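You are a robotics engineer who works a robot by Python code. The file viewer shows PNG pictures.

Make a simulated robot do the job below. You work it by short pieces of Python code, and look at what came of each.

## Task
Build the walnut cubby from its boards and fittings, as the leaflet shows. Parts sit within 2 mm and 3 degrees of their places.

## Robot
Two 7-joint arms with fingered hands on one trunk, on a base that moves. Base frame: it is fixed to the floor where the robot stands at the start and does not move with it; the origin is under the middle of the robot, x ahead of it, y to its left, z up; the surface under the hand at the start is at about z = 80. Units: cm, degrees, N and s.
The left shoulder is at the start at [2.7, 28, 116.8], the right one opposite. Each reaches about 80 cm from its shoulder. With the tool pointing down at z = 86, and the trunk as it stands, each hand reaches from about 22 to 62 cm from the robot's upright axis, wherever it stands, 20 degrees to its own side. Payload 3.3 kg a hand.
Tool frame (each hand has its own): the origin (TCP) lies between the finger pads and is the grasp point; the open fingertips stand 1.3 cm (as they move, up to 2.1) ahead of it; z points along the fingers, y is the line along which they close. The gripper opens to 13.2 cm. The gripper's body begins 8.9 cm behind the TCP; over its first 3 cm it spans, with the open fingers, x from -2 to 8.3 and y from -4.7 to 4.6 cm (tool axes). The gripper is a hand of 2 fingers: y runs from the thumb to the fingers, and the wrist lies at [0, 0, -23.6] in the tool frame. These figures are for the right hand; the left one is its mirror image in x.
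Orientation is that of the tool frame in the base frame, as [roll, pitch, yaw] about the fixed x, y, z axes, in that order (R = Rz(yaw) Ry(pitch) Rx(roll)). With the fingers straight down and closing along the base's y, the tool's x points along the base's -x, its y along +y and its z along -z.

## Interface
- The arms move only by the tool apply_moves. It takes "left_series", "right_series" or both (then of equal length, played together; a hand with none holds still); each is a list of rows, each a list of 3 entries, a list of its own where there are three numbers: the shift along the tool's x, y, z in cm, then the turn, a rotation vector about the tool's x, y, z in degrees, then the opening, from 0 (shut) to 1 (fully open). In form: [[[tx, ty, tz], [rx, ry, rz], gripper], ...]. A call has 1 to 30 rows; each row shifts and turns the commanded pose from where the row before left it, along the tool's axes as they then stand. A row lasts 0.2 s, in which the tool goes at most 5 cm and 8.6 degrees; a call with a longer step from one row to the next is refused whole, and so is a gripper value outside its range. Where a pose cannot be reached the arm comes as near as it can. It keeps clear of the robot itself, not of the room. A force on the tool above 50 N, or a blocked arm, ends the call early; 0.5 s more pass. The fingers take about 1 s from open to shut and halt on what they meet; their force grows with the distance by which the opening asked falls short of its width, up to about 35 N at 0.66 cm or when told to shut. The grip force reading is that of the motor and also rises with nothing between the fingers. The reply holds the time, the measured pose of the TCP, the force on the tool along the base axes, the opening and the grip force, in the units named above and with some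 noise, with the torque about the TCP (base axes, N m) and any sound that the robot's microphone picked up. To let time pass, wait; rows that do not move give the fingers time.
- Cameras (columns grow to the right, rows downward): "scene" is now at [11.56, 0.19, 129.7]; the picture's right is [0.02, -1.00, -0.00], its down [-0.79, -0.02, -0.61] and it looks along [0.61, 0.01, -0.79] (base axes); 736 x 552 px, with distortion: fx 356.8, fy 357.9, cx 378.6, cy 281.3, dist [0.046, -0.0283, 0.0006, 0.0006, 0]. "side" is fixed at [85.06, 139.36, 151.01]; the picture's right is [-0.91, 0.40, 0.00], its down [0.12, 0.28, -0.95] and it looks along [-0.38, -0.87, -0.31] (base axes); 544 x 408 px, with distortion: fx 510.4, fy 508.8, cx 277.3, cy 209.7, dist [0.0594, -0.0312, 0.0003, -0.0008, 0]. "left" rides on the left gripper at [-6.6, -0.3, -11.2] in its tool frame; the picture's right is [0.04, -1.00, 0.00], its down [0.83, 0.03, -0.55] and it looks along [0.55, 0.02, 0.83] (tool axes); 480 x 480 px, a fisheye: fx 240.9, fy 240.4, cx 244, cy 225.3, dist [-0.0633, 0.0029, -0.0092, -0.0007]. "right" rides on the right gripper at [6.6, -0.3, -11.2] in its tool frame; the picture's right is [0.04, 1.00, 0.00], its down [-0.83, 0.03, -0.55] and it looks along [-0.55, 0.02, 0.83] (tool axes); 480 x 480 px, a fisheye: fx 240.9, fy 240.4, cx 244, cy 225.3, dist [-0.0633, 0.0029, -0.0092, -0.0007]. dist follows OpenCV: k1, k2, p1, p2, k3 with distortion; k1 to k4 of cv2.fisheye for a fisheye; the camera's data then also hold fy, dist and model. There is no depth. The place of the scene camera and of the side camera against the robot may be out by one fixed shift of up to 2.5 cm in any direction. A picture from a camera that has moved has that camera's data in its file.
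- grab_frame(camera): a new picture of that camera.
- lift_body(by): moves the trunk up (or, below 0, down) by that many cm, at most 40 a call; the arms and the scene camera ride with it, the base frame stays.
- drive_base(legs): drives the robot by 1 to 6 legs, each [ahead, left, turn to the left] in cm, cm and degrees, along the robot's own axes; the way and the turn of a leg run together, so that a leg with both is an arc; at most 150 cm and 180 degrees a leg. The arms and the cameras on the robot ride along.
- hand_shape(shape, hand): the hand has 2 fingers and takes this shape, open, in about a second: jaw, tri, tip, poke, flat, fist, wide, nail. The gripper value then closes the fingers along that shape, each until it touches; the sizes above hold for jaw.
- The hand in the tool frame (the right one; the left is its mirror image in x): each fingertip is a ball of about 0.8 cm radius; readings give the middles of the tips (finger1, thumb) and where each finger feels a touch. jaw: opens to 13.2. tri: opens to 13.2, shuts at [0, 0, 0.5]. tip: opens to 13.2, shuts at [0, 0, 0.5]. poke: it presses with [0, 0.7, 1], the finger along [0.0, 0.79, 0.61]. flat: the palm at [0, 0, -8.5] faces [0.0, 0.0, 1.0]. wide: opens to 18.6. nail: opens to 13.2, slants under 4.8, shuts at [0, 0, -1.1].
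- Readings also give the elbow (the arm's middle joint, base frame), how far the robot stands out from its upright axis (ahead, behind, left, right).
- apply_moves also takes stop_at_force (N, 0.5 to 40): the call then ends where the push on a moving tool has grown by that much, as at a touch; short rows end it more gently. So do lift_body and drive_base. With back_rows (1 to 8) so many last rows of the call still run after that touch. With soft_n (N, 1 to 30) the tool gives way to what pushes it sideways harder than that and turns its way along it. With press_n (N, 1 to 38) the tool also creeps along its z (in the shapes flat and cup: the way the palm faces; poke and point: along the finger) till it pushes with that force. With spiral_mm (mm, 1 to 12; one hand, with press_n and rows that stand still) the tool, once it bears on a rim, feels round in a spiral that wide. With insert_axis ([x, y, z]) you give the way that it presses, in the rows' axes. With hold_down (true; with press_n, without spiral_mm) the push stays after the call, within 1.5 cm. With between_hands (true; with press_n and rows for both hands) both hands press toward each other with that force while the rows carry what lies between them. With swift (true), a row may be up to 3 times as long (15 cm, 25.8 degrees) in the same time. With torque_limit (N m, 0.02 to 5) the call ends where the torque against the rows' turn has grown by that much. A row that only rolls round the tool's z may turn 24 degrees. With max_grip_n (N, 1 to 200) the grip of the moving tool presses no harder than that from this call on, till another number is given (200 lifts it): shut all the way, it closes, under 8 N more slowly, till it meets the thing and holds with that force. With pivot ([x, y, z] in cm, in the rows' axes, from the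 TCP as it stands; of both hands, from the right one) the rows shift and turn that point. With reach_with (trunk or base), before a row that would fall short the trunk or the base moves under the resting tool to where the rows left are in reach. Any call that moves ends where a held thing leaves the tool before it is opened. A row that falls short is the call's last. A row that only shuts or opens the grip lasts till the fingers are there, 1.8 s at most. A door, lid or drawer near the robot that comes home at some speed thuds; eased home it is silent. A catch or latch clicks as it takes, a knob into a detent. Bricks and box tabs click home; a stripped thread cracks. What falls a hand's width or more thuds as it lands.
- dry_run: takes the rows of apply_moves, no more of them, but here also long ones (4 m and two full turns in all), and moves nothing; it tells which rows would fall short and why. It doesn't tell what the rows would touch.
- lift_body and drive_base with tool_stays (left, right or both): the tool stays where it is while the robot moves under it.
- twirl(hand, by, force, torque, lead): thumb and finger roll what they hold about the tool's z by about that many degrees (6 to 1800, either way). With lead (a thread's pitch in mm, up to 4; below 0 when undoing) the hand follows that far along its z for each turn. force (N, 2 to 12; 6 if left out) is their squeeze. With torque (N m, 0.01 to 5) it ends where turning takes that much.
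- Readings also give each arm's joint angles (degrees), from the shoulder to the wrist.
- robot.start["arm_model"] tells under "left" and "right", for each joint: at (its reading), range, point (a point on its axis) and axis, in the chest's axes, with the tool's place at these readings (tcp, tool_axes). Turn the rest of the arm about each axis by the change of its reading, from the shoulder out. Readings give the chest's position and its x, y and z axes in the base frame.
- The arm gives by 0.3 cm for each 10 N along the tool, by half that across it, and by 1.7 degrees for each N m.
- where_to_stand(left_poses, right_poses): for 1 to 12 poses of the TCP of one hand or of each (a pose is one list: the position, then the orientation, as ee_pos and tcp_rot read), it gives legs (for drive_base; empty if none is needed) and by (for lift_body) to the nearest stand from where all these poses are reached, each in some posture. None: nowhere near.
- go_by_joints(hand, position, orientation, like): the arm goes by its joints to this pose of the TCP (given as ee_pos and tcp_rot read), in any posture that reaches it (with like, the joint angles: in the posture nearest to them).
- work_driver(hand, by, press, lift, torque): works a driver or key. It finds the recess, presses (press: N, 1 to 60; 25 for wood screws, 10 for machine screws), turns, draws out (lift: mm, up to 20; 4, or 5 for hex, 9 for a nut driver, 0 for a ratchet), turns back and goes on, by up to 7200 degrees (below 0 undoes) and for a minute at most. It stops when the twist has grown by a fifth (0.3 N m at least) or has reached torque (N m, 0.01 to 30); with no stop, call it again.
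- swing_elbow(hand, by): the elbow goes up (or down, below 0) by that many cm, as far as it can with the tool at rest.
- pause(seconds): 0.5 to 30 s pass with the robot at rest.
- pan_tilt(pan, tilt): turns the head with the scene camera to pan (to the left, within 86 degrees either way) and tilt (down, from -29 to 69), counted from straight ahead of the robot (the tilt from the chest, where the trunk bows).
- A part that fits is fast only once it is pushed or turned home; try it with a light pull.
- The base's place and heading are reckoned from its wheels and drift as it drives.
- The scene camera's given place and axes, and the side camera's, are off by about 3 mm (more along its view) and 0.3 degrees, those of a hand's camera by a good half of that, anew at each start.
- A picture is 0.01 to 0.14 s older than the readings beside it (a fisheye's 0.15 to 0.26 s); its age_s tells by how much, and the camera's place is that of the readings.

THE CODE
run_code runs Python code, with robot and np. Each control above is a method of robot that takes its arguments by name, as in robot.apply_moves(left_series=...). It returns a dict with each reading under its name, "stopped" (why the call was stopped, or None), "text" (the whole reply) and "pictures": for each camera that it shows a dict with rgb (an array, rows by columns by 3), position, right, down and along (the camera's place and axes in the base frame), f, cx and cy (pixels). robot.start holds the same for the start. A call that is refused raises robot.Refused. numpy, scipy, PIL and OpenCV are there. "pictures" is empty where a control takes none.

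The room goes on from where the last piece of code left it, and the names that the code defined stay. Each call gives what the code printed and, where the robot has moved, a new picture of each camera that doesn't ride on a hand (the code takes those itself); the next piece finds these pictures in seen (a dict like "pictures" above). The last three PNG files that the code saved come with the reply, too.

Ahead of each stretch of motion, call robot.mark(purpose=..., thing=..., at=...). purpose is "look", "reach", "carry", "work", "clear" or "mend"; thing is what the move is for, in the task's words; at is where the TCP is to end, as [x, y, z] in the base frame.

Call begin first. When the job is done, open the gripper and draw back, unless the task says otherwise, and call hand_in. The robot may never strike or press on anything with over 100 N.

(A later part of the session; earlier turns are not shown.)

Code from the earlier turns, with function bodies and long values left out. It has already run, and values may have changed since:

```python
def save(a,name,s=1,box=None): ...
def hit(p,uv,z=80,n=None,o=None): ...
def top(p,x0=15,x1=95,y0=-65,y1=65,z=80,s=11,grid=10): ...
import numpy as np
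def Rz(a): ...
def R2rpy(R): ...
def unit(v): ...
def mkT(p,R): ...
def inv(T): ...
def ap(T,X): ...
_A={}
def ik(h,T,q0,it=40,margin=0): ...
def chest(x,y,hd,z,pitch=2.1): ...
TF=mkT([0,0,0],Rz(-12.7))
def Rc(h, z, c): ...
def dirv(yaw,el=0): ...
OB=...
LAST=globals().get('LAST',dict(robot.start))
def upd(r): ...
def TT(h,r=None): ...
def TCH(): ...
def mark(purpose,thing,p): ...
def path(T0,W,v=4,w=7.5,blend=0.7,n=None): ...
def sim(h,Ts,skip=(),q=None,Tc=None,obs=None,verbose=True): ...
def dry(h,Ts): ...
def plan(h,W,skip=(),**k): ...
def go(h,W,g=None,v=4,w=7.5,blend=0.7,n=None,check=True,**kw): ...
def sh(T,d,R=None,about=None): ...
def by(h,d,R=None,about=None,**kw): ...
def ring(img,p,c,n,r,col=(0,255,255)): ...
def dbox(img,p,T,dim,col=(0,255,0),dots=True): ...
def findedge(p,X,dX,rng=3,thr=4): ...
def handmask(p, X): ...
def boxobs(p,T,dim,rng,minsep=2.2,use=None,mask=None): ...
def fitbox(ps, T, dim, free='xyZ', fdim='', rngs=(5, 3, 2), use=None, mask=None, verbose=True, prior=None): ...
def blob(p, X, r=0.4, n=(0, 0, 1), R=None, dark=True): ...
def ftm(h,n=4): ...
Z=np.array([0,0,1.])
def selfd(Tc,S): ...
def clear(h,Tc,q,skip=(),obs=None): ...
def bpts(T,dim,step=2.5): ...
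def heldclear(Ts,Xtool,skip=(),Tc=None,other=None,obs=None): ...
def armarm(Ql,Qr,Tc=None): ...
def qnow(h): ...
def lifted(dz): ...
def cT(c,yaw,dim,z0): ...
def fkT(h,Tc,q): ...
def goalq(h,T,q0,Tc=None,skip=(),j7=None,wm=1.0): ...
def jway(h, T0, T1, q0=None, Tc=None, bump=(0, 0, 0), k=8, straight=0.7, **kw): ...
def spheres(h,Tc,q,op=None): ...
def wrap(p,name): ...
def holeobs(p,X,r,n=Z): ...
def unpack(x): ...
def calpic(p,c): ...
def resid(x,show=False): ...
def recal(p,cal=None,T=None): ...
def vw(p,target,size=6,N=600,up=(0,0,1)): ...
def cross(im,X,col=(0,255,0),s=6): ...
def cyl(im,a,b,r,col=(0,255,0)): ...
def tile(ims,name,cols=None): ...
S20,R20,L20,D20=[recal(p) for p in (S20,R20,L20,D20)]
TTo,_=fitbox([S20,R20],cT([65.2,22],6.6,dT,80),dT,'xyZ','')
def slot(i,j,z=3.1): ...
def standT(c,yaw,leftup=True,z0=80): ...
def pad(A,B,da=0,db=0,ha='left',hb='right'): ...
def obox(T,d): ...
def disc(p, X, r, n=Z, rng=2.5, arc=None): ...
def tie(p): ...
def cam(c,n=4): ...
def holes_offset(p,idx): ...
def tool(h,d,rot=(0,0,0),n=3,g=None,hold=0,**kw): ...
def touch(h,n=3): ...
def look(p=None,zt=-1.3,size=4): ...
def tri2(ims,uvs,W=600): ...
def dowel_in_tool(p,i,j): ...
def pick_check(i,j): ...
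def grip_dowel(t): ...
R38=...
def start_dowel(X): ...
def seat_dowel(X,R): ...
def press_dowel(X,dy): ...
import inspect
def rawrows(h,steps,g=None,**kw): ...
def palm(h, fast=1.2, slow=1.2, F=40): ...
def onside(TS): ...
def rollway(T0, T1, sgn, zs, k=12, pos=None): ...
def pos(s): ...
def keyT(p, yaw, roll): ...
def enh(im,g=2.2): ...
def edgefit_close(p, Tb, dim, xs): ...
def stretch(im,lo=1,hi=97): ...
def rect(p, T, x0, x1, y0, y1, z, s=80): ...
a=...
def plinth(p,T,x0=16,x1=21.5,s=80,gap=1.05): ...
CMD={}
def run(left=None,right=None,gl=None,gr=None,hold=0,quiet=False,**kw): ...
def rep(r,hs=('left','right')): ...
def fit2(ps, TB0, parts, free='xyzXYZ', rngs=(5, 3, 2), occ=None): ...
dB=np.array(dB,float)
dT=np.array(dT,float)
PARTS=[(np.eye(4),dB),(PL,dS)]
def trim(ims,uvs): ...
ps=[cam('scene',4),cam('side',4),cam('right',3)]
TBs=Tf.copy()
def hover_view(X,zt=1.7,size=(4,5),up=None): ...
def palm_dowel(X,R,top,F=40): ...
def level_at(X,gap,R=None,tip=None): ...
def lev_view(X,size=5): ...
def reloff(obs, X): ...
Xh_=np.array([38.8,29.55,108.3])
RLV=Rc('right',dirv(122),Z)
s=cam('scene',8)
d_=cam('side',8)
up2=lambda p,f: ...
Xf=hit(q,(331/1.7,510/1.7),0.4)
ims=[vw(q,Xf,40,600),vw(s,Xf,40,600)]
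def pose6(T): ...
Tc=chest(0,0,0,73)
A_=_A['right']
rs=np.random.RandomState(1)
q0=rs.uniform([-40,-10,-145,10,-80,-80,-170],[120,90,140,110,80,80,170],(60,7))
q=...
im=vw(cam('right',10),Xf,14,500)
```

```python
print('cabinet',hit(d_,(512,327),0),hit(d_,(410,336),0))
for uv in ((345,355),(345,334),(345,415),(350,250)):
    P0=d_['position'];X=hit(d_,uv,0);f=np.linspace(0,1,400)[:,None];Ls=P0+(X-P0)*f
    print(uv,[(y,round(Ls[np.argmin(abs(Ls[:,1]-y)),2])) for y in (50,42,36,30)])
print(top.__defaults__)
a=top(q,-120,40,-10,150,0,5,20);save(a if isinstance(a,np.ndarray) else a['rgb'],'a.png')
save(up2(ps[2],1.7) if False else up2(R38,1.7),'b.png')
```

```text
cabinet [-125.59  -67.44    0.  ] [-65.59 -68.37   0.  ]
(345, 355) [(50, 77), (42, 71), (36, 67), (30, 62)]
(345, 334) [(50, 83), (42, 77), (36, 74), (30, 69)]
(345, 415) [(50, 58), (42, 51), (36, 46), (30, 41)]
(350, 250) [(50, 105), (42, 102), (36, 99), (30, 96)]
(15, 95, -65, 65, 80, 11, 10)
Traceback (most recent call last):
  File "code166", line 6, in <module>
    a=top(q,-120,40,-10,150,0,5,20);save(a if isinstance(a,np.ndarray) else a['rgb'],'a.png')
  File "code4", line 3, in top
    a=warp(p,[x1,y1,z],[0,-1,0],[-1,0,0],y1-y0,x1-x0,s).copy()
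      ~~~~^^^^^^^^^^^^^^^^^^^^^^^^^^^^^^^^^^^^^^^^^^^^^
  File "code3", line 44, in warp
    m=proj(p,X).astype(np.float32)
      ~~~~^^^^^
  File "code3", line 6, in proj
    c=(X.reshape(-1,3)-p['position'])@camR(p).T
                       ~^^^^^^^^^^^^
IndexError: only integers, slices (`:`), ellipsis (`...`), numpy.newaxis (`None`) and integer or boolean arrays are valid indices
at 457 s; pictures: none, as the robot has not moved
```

```python
src='''
def basepose():
    x,y,hd=LAST['robot x, y, heading'];T=inv(TF)@mkT([x,y,0],Rz(hd));return T[0,3],T[1,3],np.degrees(np.arctan2(T[1,0],T[0,0]))
def leg(p0,p1):
    th=p1[2]-p0[2];d=np.array([p1[0]-p0[0],p1[1]-p0[1],0]);k=1 if abs(th)<1e-6 else np.radians(th/2)/np.sin(np.radians(th/2))
    v=Rz(-(p0[2]+th/2))@d*k;return [round(float(v[0]),2),round(float(v[1]),2),round(float(th),2)]
def drive(*goals,**kw):
    P=[basepose()]+list(goals);r=upd(robot.drive_base(legs=[leg(a,b) for a,b in zip(P,P[1:])],**kw));CMD.clear()
    print('base',np.round(basepose(),2),r['stopped'],r.get('heard'));return r
def lift(by,**kw):
    r=upd(robot.lift_body(by=by,**kw));CMD.clear();print('chest',r['chest position'],r['stopped']);return r
'''
open('lib14.py','w').write(src);exec(src)
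print(basepose())
R0_=TT('right');L0_=TT('left')
B=path(R0_,[sh(R0_,[0,0,7])],v=2.5);A=path(L0_,[sh(L0_,[0,0,14])],v=3.5)
QR,_,_=sim('right',B);QL,_,_=sim('left',A)
Tc0=TCH();Tb0=mkT([*basepose()[:2],0],Rz(basepose()[2]))
for cd in (-110,70):
    Tg=Tb0@mkT([10,-41,75],Rc('right',[0,0,-1],dirv(cd)))
    qg=goalq('right',Tg,QR[-1],skip=tuple(OB.keys()));print(cd,qg.round())
TF0=TF.copy();Sref=cam('scene',8);Dref=cam('side',8)
```

```text
(np.float64(3.024690052268513), np.float64(21.921280758379698), np.float64(25.0))
sim right n 5 err 0.0@0 clear 5.8 leaf@0 margin 39 j7@4 qend [ 45.  45. -58.  94. -37.  47. 133.]
sim left n 6 err 0.0@2 clear 8.3 self@0 margin 21 j4@5 qend [  0.  18.  -1. 123. -62.   2. 127.]
-110 [ 15.  63. -90.  96. -17. -31. -61.]
70 [ 10.  63. -84.  96. -19. -32. 117.]
at 457 s; pictures: none, as the robot has not moved
```

```python
mark("mend","dowel on the floor",[Xf[0],Xf[1],0])
r=run(left=A,right=B,gr=0.137,quiet=True)
g=np.array([Xf[0],Xf[1],0])-Rz(155)@[10,-41,0];print(g)
r=drive((-12,27,25),(g[0],g[1],155))
Tb0=mkT([*basepose()[:2],0],Rz(basepose()[2]));R0_=TT('right')
Tg=Tb0@mkT([10,-41,77],Rc('right',[0,0,-1],dirv(70)))
B=path(R0_,jway('right',R0_,Tg,j7=117,straight=0.3),v=4.5,w=8)
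QR,_,c=sim('right',B);print(dry('right',B).split('\n')[0])
```

```text
[-31.3   40.72   0.  ]
base [-30.53  40.37 154.5 ] None None
sim right n 16 err 0.0@13 clear 12.9 self@3 margin 38 j4@9 qend [  7.  67. -78. 101. -21. -34. 117.]
every row is in reach
at 466 s; pictures: scene, side
```

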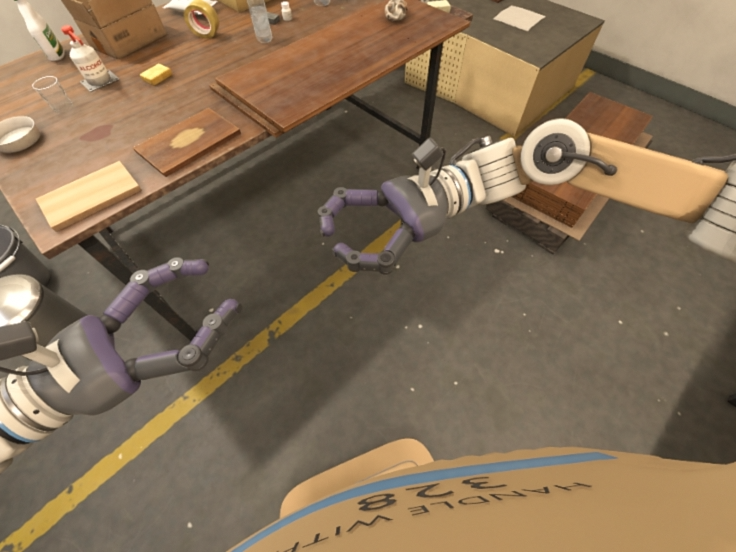

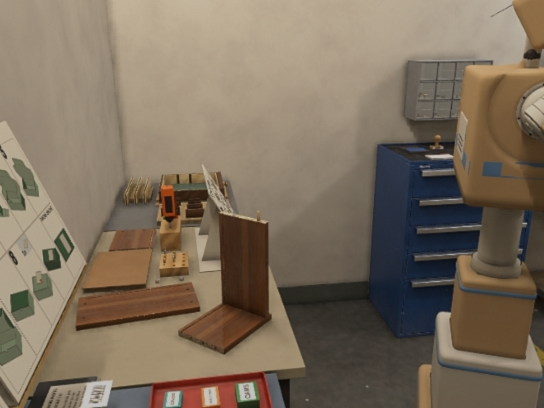

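```python
s=cam('scene',2)
for z in (72,80,90): print(z,[ap(inv(Tb0),hit(s,uv,z)).round(0) for uv in ((50,255),(275,133),(470,20))])
print('left',ap(inv(Tb0),TT('left')[:3,3]),LAST['stands out'])
dmin=min(np.linalg.norm((hit(s,uv,90)-TT('left')[:3,3])[:2]) for uv in ((50,255),(150,200),(275,133)));print(dmin);assert dmin>15
r=run(right=B,quiet=True)
q=cam('right',3);tile([q],'a.png')
r=lift(-40);rep(r)
q=cam('right',4);im=vw(q,Xf,30,480);tile([q,im],'b.png')
```

```text
72 [array([93., 55., 72.]), array([121., -11.,  72.]), array([ 167., -110.,   72.])]
80 [array([85., 49., 80.]), array([110., -10.,  80.]), array([150., -99.,  80.])]
90 [array([74., 41., 90.]), array([96., -9., 90.]), array([130., -85.,  90.])]
left [ 34.19   4.92 117.39] [43.9, 29.6, 43.1, 54.7]
51.162346004659
chest [-23.49, 48.23, 97.28] None
t 475.1 stopped: None chest z 97.28 {}
  left p [-63.48  50.75  77.58] z [0.092, 0.996, -0.0] y [-0.996, 0.092, 0.0] F [-0.2 -0.4 -0.2] M [ 0.01 -0.01 -0.02] open 4.79 gf 0.0 tips [[-0.03, 3.15, 0.5], [0.0, -3.23, 0.4]] q [4, 28, -10, 131, -48, 2, 130]
  right p [-21.91  81.69  36.85] z [0.001, -0.001, -1.0] y [-0.7, 0.714, -0.002] F [0.6 0.2 0.3] M [ 0.01  0.02 -0.03] open 1.58 gf 0.0 tips [[0.01, 1.76, -1.13], [-0.03, -1.66, -1.09]] q [-13, 64, -48, 104, -22, -37, 106]
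at 475 s; pictures: scene, side, a.png, b.png
```

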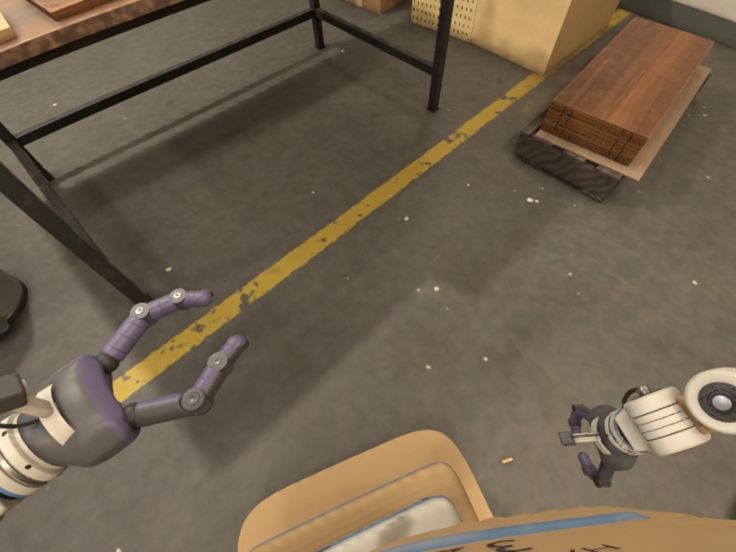

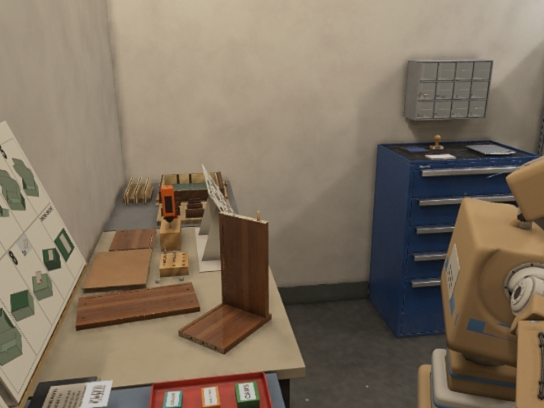

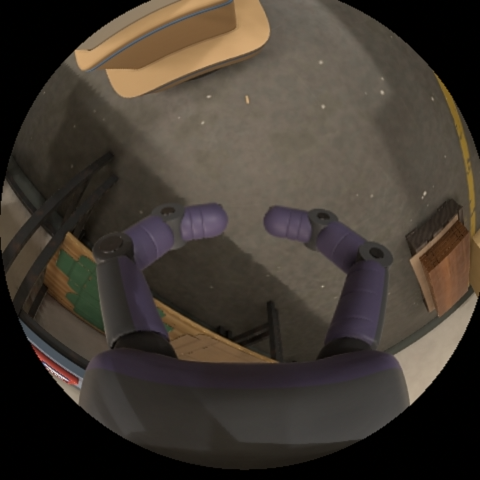

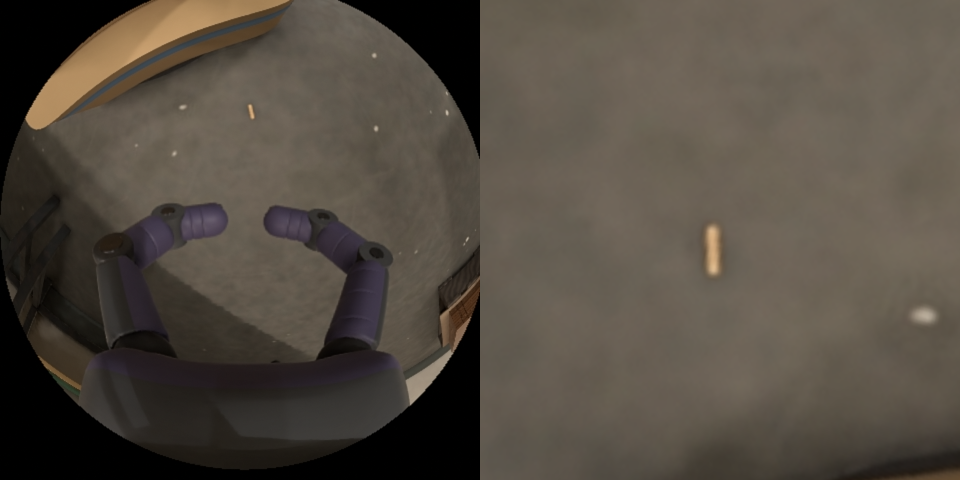

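```python
e1=hit(im,(233,274),0.4);e2=hit(im,(233,226),0.4);T=TT('right')
if (e1-e2)@T[:3,0]<0: e1,e2=e2,e1
u=unit(e1-e2);c=(e1+e2)/2;print(e1,e2,np.linalg.norm(e1-e2),np.degrees(np.arccos(u@T[:3,0])))
r=lift(-22)
Tg=mkT(np.r_[(c+0.8*u)[:2],2.6],Rc('right',[0,0,-1],u))
Ts=plan('right',[sh(Tg,[0,0,3]),Tg],v=3)
r=run(right=Ts,hold=2)
q=cam('right',6);T=TT('right')
im=vw(q,c,6,600,up=-T[:3,0]);cyl(im,e1,e2,0.4);cross(im,ap(T,[0,-0.05,T[2,3]-0.4]),(255,0,0));tile([im],'a.png')
```

```text
[-24.55  80.54   0.4 ] [-22.93  83.08   0.4 ] 3.01592739768647 13.008074183305519
chest [-27.55, 51.44, 75.17] None
sim right n 6 err 0.0@4 clear 14.8 self@0 margin 41 j4@0 qend [  1.  37. -39.  67. -13. -25.  63.]
  dry: every row is in reach
t 480.7 stopped: None chest z 75.17 {'left_mean force': [0.25, -0.16, -0.01], 'right_mean force': [-0.2, -0.19, -0.15]}
  right p [-24.19  81.05   2.59] z [-0.001, -0.001, -1.0] y [-0.843, 0.537, 0.0] F [ 0.4 -0.1 -0.1] M [ 0.04 -0.04  0.  ] open 1.58 gf 0.0 tips [[0.01, 1.76, -1.13], [-0.03, -1.66, -1.09]] q [0, 37, -38, 68, -13, -26, 63]
at 481 s; pictures: scene, side, a.png
```

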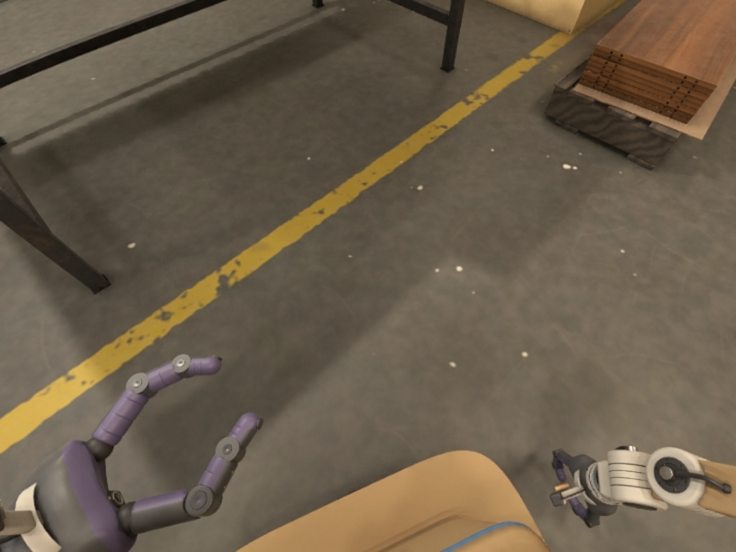

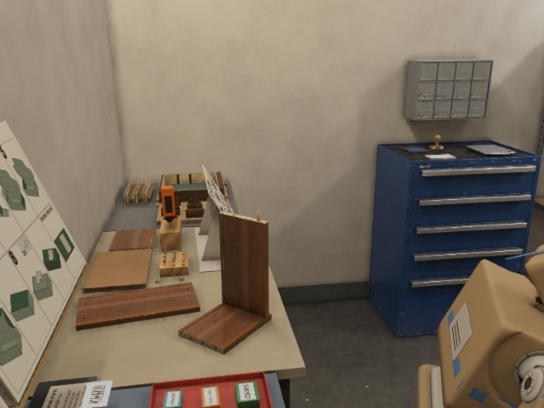

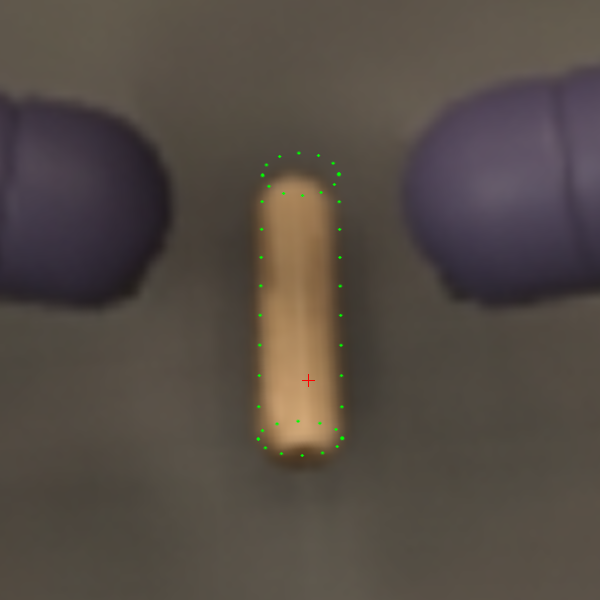

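```python
e1=hit(im,(301,452),0.4);e2=hit(im,(296,190),0.4);u=unit(e1-e2);print(e1,e2,np.linalg.norm(e1-e2))
c=(e1+e2)/2;P=c+0.75*u;RT2=Rc('right',[0,0,-1],u)
r=go('right',mkT(np.r_[P[:2],0.6]+RT2@[0,-0.03,0],RT2),v=1,check=False,quiet=True)
r=rawrows('right',[[0,0,0.12]]*13,stop_at_force=2);rep(r,'right')
r=rawrows('right',[[0,0,0]],g=0,max_grip_n=5,press_n=3);r=upd(robot.pause(seconds=0.6));rep(r,'right')
r=rawrows('right',[[0,0,-0.4],[0,0,-0.8],[0,0,-0.8],[0,0,-0.8],[0,0,-0.4],[0,0,0]]);rep(r,'right')
q=cam('right',5);T=TT('right')
im=vw(q,ap(T,[-0.5,0,0]),6,600,up=-T[:3,0]);cyl(im,ap(T,[0.7,0,-0.5]),ap(T,[-2.3,0,-0.5]),0.4);tile([im],'a.png')
```

```text
[-24.62  80.42   0.4 ] [-23.07  82.94   0.4 ] 2.963658879563463
t 484.1 stopped: stopped in row 9 (right hand): the force on the tool changed by as much as was asked; the commanded pose now lies on the row's line, as far along as the tool got chest z 75.17 {'right_touch': [[-0.01, 1.69, -0.38], [0.15, -1.56, -0.26]]}
  right p [-24.14  81.07  -0.35] z [0.004, -0.0, -1.0] y [-0.854, 0.521, -0.003] F [0.4 0.4 1.5] M [-0.01 -0.01  0.  ] open 1.66 gf 0.1 tips [[0.01, 1.76, -1.13], [-0.03, -1.66, -1.09]] q [6, 32, -40, 54, -12, -20, 58]
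t 486.1 stopped: None chest z 75.17 {'left_mean force': [0.12, 0.08, 0.15], 'right_mean force': [-0.27, 0.27, 2.67], 'right_touch': [[0.04, 0.35, -0.81], [0.03, -0.41, -0.97]]}
  right p [-24.14  81.01  -0.36] z [0.005, 0.001, -1.0] y [-0.853, 0.523, -0.003] F [-0.9  0.2  3. ] M [ 0.01 -0.03  0.  ] open 0.4 gf 5.0 tips [[0.04, 0.75, -1.22], [-0.02, -0.98, -1.22]] q [6, 32, -40, 54, -12, -20, 58]
t 487.6 stopped: None chest z 75.17 {'right_touch': [[0.03, 0.27, -0.55], [0.02, -0.38, -0.6]]}
  right p [-24.23  81.06   2.86] z [0.005, 0.001, -1.0] y [-0.853, 0.523, -0.003] F [0.2 0.3 0.6] M [0.01 0.   0.02] open 0.27 gf 4.8 tips [[0.05, 0.82, -1.07], [-0.02, -0.98, -1.22]] q [0, 38, -37, 69, -14, -27, 62]
at 488 s; pictures: scene, side, a.png
```

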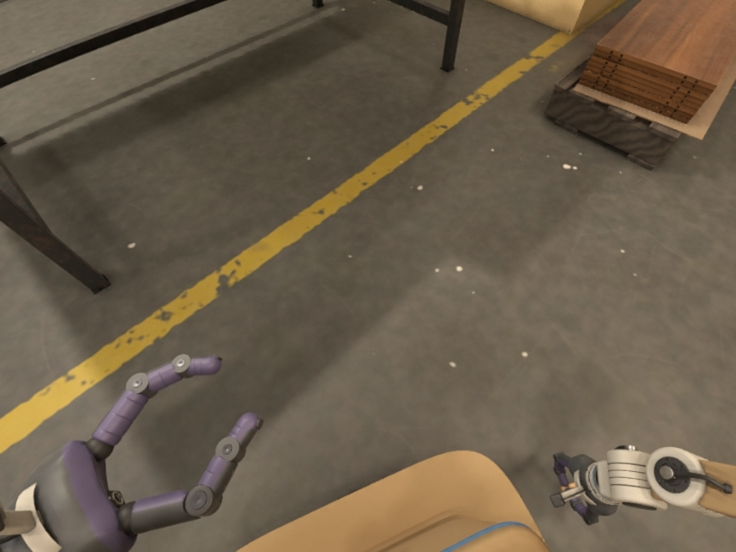

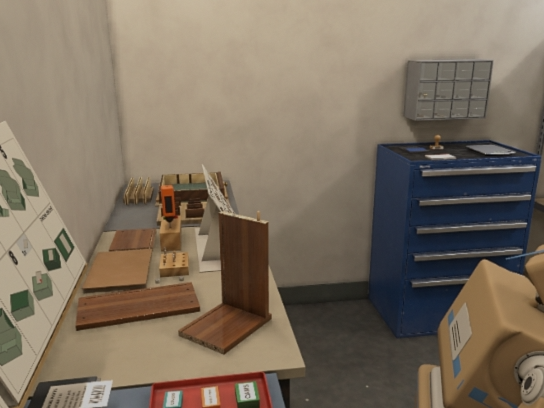

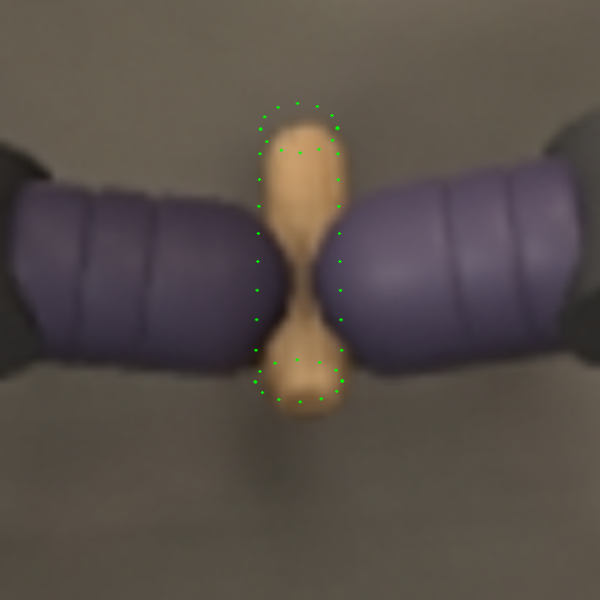

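```python
mark("mend","dowel",[38.6,30,118])
r=lift(30);r=lift(137.3-r['chest position'][2]);rep(r,'right')
Tb0=mkT([*basepose()[:2],0],Rz(basepose()[2]));Tb1=mkT([3,22,0],Rz(25));R0_=TT('right')
DLT=np.array([-2.1,-0.05,-0.5]);Tg=Tb0@inv(Tb1)@level_at(Xh_,6.5,RLV)
B=path(R0_,jway('right',R0_,Tg,j7=125,straight=0.3),v=4,w=7.5)
QR,_,c=sim('right',B);t=dry('right',B);print(t.split('\n')[0]);armarm(np.tile(qnow('left'),(len(QR),1)),QR)
assert 'every row' in t and c.min()>2 and LAST['right_opening']>0.12
r=run(right=B);print(basepose())
```

```text
chest [-22.64, 47.47, 105.13] None
chest [-21.23, 46.38, 137.48] None
t 496.4 stopped: None chest z 137.48 {'right_touch': [[0.01, 0.3, -0.52], [0.03, -0.51, -0.64]]}
  right p [-24.15  81.09  64.97] z [0.0, 0.004, -1.0] y [-0.854, 0.52, 0.002] F [ 0.2 -0.3  0.6] M [-0.04 -0.03  0.  ] open 0.22 gf 5.2 tips [[0.02, 0.72, -1.13], [-0.02, -0.98, -1.22]] q [-17, 24, -11, 60, -23, -35, 38]
sim right n 20 err 0.0@14 clear 11.2 self@10 margin 1 j5@19 qend [ 32.  27. -18.  83. -83.  31. 111.]
every row is in reach
arm-arm 17.9@19
t 501.5 stopped: None chest z 137.32 {'right_touch': [[-0.02, 0.3, -0.51], [0.02, -0.32, -0.71]]}
  right p [-59.33  62.8  117.13] z [-0.321, -0.947, 0.001] y [-0.947, 0.321, 0.001] F [ 0.7 -0.5 -0.2] M [-0.02  0.04  0.01] open 0.17 gf 4.9 tips [[0.0, 0.63, -1.23], [-0.02, -0.98, -1.22]] q [33, 34, -29, 90, -68, 38, 118]
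(np.float64(-30.511628181651226), np.float64(40.36979992153376), np.float64(154.5))
at 502 s; pictures: scene, side
```

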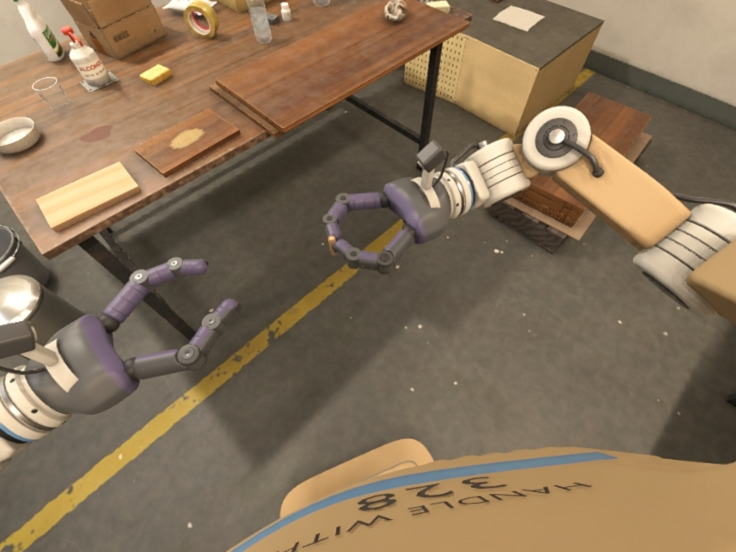

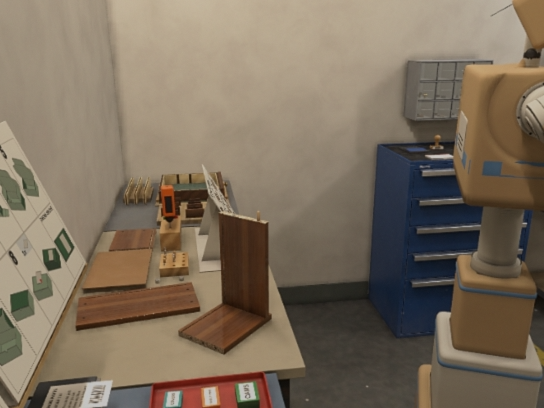

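```python
r=rawrows('right',[[0,0,0]],g=0,max_grip_n=2.5);print(r['right_opening'],r['right_grip_force'],r.get('right_touch'),r['clock'])
assert r.get('right_touch')
r=drive((-12,27,25),(3,22,25));rep(r)
s=cam('scene',6);q=cam('right',4);l=cam('left',3)
TTo2,_=fitbox([Sref],TTo,dT,rngs=(4,3,2));TTo3,_=fitbox([s],TTo,dT,rngs=(9,6,3,2))
Tf0=fit2([Sref],TBs,PARTS,free='xyZ',rngs=(4,3,2));Tf1=fit2([s],TBs,PARTS,free='xyZ',rngs=(12,8,4,2))
im=dict(s);im['rgb']=s['rgb'].copy();dbox(im['rgb'],im,Tf1,dB);dbox(im['rgb'],im,TTo3,dT);save(up2(im,1.6),'a.png');tile([q,l],'b.png')
```

```text
0.03 2.9 [[0.1, 0.39, -0.55], [0.02, -0.35, -0.71]] 502.1
base [ 2.49 22.54 25.9 ] None None
t 509.4 stopped: None chest z 137.39 {'right_touch': [[-0.01, 0.15, -0.38], [0.04, -0.16, -0.78]], 'cut short': 'leg 1'}
  left p [ 31.18  41.64 117.56] z [0.721, -0.693, -0.006] y [0.693, 0.721, -0.003] F [-0.2 -0.3  0.4] M [-0.    0.01  0.  ] open 4.79 gf 0.0 tips [[-0.03, 3.15, 0.5], [0.0, -3.23, 0.4]] q [4, 36, -22, 125, -37, 5, 132]
  right p [ 38.12  30.66 117.09] z [-0.542, 0.841, 0.003] y [0.841, 0.542, 0.002] F [-0.6 -0.1 -0.8] M [-0.01  0.02  0.02] open 0.0 gf 2.7 tips [[-0.03, 0.61, -1.12], [-0.01, -0.93, -1.2]] q [34, 35, -29, 90, -68, 38, 118]
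fit c [65.31 21.83 80.8 ] o [50.34 12.04 80.  ] rpy [0.   0.   6.62] dim [32.  16.   1.6] n 115 mad 0.15
fit c [65.47 22.6  80.8 ] o [50.62 12.63 80.  ] rpy [0.   0.   7.31] dim [32.  16.   1.6] n 110 mad 0.14
fit2 n 185 mad 0.12 shift [-0.05  0.02  0.  ] turn [0.   0.   0.19]
fit2 n 182 mad 0.23 shift [0.33 0.27 0.  ] turn [0.   0.   3.03]
at 509 s; pictures: scene, side, a.png, b.png
```

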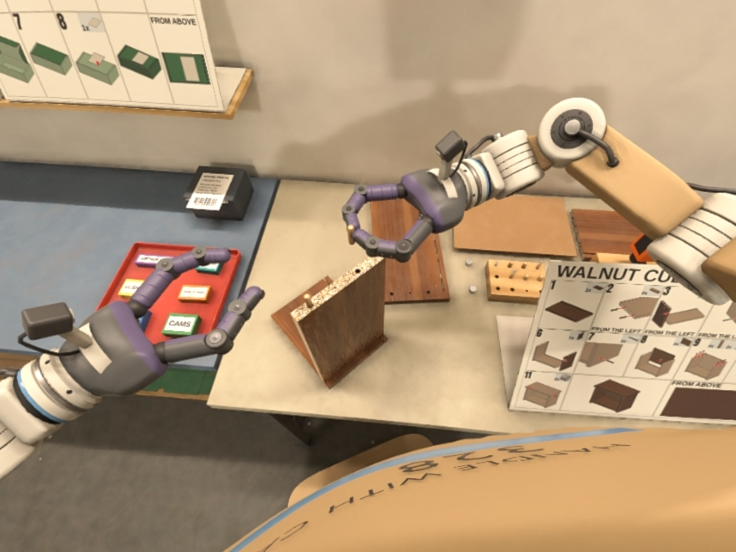

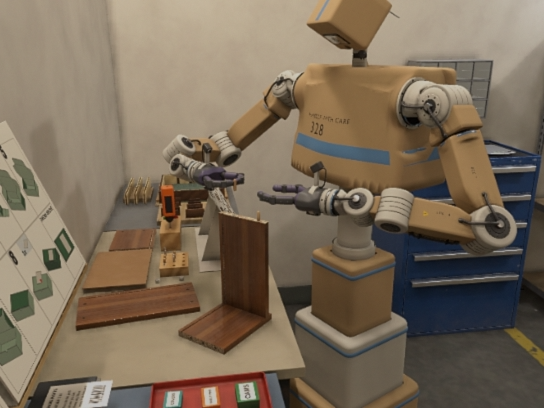

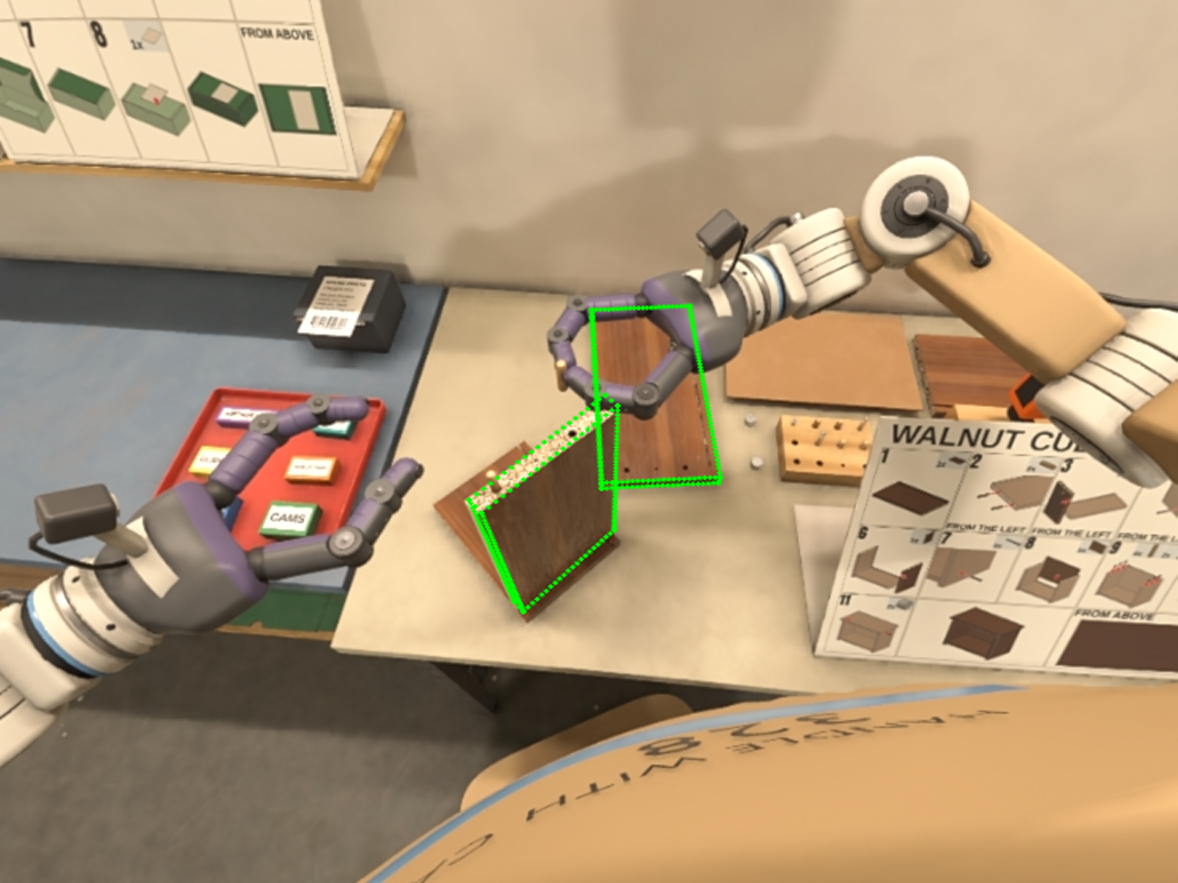

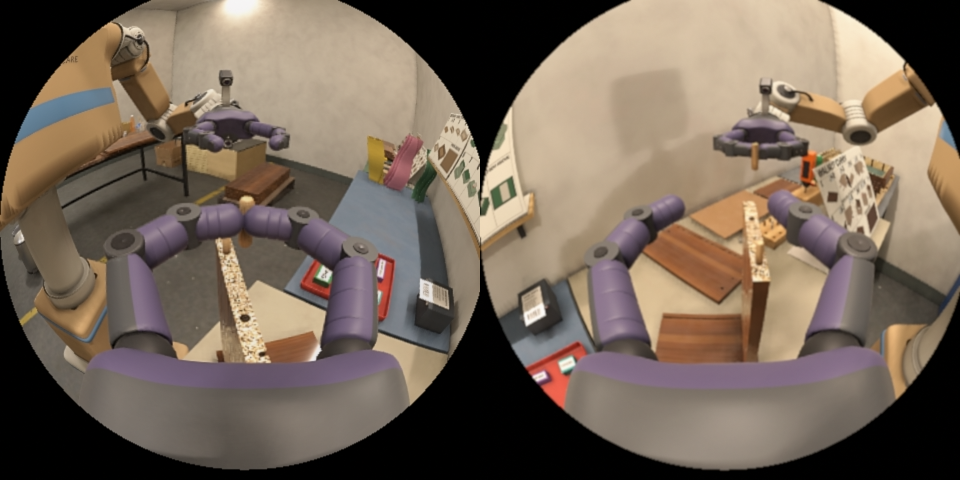

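```python
TF=TF@TTo3@inv(TTo2);print(np.round(basepose(),2))
s=cam('scene',8);q=cam('right',6);l=cam('left',6);T=TT('right')
Tf1=fit2([s],TBs,PARTS,free='xyZ',rngs=(4,3,2));print([blob(s,ap(TBs,[0,4.5,0.8]))],ap(TBs,[0,4.5,0.8]))
ims=[vw(p,ap(T,[-0.5,0,-0.5]),5,600) for p in (q,l,s)]
for im in ims: cyl(im,ap(T,[0.9,0,-0.3]),ap(T,[-2.1,0,-0.3]),0.4)
tile(ims,'a.png')
```

```text
[ 2.33 22.53 25.2 ]
fit2 n 194 mad 0.13 shift [-0.08  0.03  0.  ] turn [0. 0. 0.]
[array([ 38.67,  29.61, 108.25])] [ 38.75  29.59 108.25]
at 509 s; pictures: a.png
```

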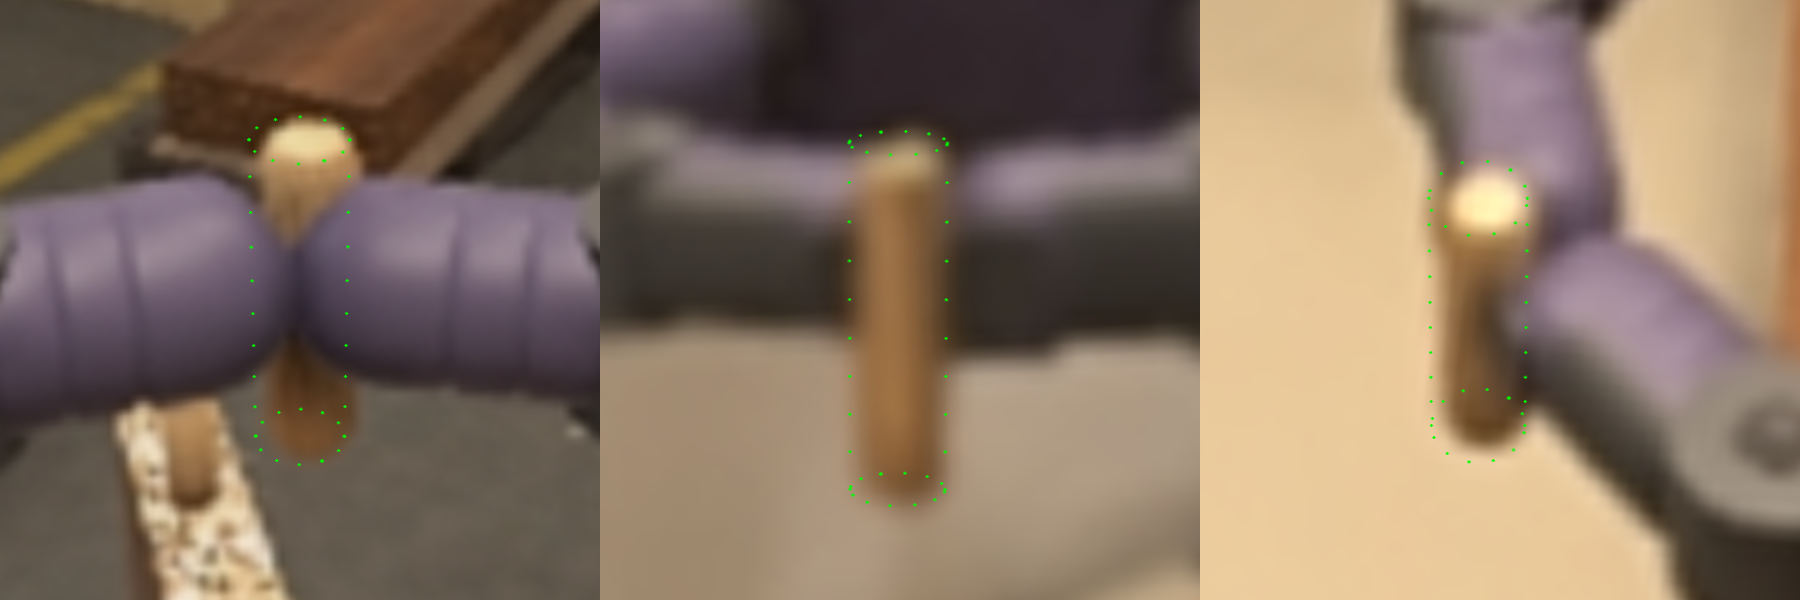

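```python
DLT=np.array([-2.1,-0.05,-0.3]);Xh_=np.array([38.8,29.6,108.2])
Tg=level_at(Xh_,0.9,RLV);mark("mend","dowel",Tg[:3,3])
r=go('right',Tg,v=2,hold=2,check=False)
ims=lev_view(Xh_-0.5*Z,4);tile(ims,'a.png')
```

```text
t 511.0 stopped: None chest z 137.41 {'left_mean force': [0.16, -0.01, -0.1], 'right_mean force': [-0.03, 0.31, -0.46], 'right_touch': [[0.02, 0.19, -0.61], [-0.02, -0.19, -0.84]]}
  right p [ 38.58  30.03 111.05] z [-0.529, 0.849, -0.003] y [0.849, 0.529, -0.002] F [ 0.   0.  -0.3] M [-0.01 -0.    0.03] open 0.0 gf 2.7 tips [[-0.03, 0.61, -1.12], [-0.01, -0.93, -1.2]] q [36, 34, -40, 75, -69, 44, 104]
at 511 s; pictures: scene, side, a.png
```

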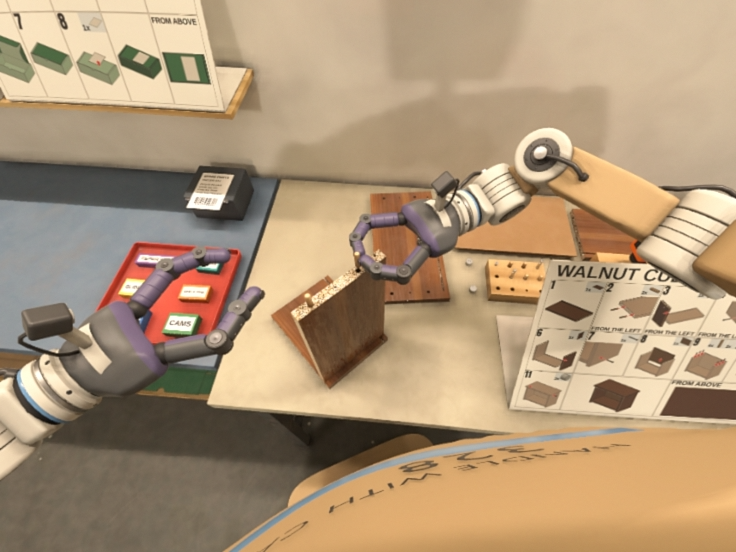

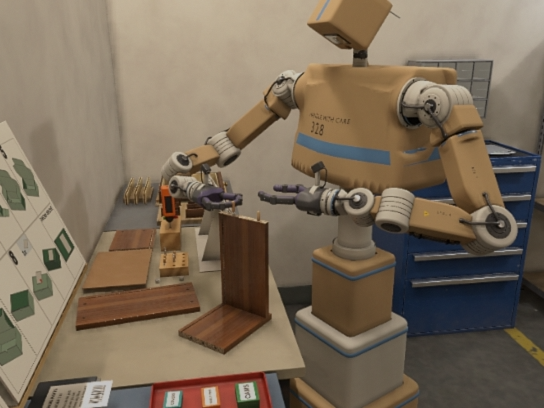

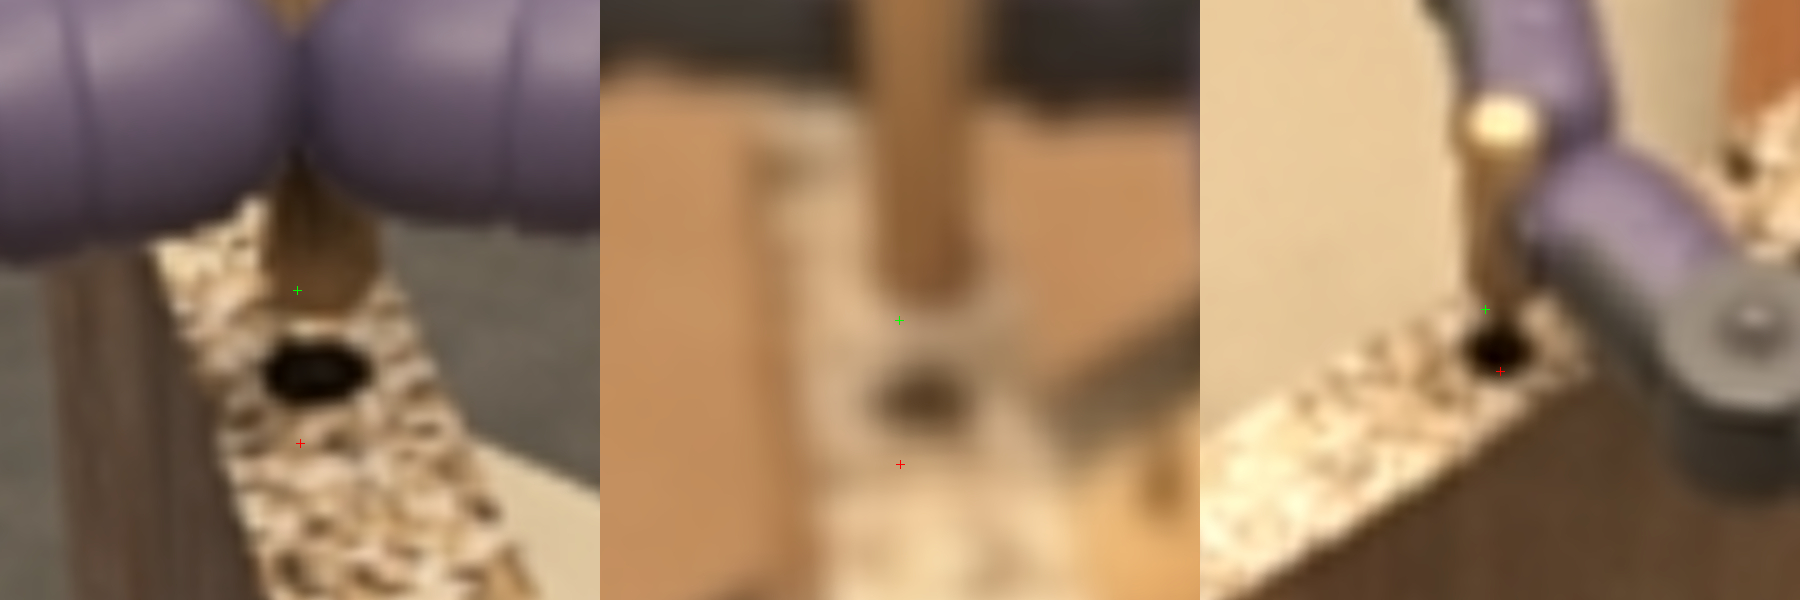

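```python
d=reloff([(ims[0],(320,288),(316,372)),(ims[1],(326,286),(324,401)),(ims[2],(300,None),(297,None))],Xh_+0.4*Z)
r=by('right',d+[0,0,0.22],n=2,hold=2,check=False,quiet=True)
ims=lev_view(Xh_-0.8*Z,3);tile(ims,'a.png');print(LAST['right_opening'],LAST.get('right_touch'))
```

```text
offset [-0.05  0.05 -0.84] res [ 0.01  0.02  0.02 -0.02 -0.03]
0.0 [[0.0, 0.15, -0.47], [0.04, -0.23, -0.82]]
at 512 s; pictures: scene, side, a.png
```

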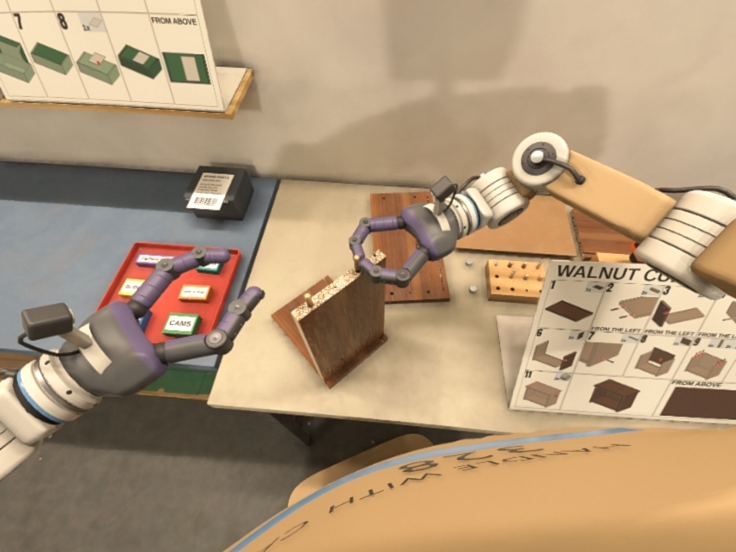

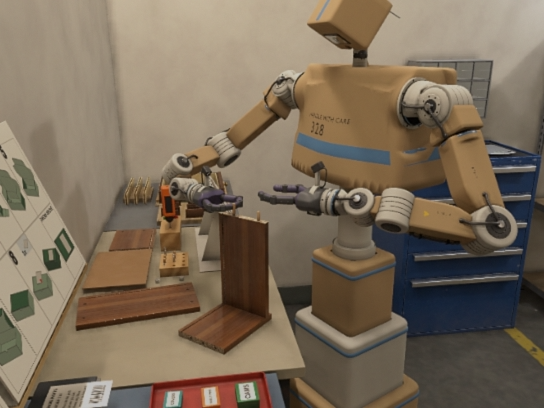

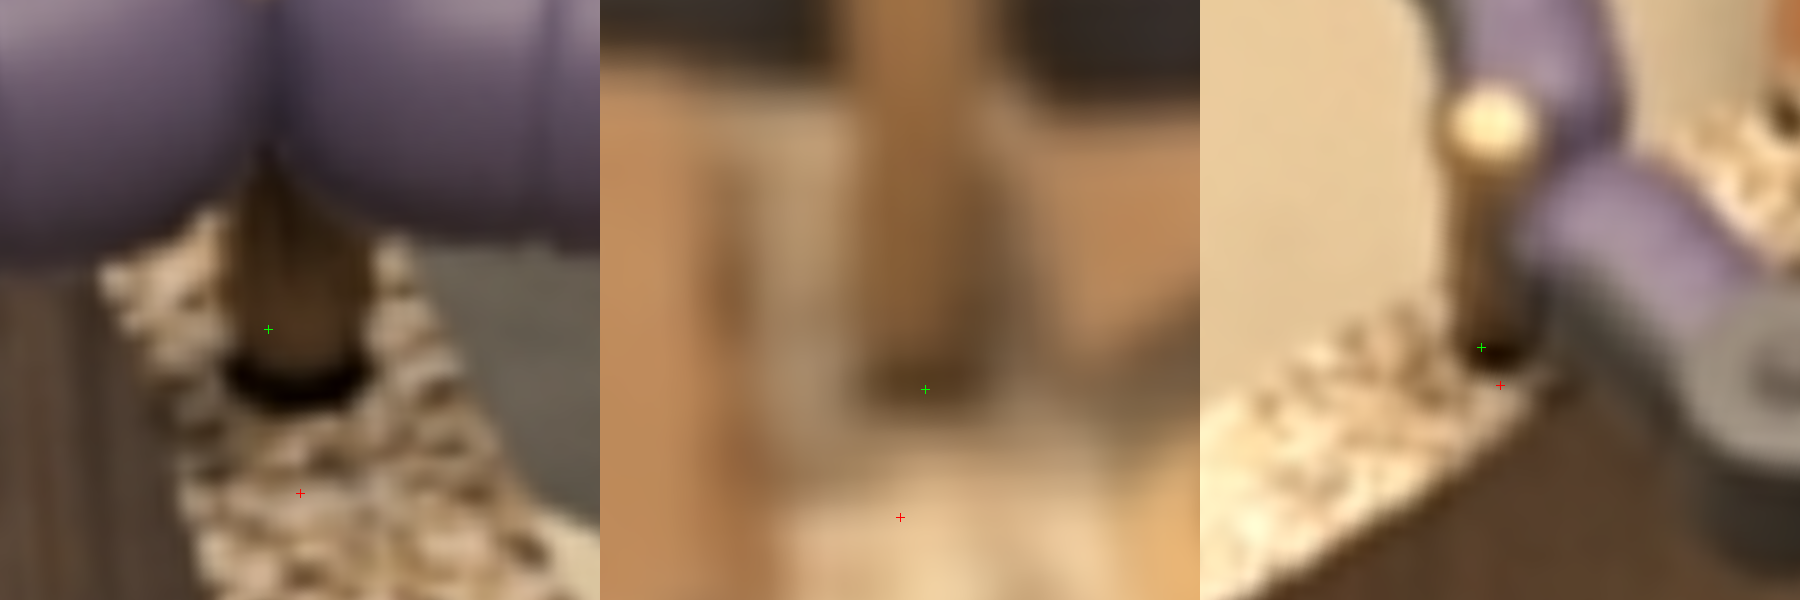

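```python
r=by('right',[0,0,-0.62],n=6,hold=1,check=False)
ims=lev_view(Xh_-0.1*Z,5);tile(ims,'a.png')
```

```text
t 513.3 stopped: None chest z 137.42 {'right_touch': [[0.08, 0.24, -0.54], [-0.03, -0.34, -0.62]]}
  right p [ 38.5   30.   110.08] z [-0.531, 0.847, -0.002] y [0.847, 0.531, -0.001] F [ 0.5 -1.   1.3] M [-0.02 -0.   -0.01] open 0.01 gf 2.4 tips [[-0.03, 0.61, -1.12], [-0.01, -0.93, -1.2]] q [37, 33, -42, 72, -69, 45, 102]
at 513 s; pictures: scene, side, a.png
```

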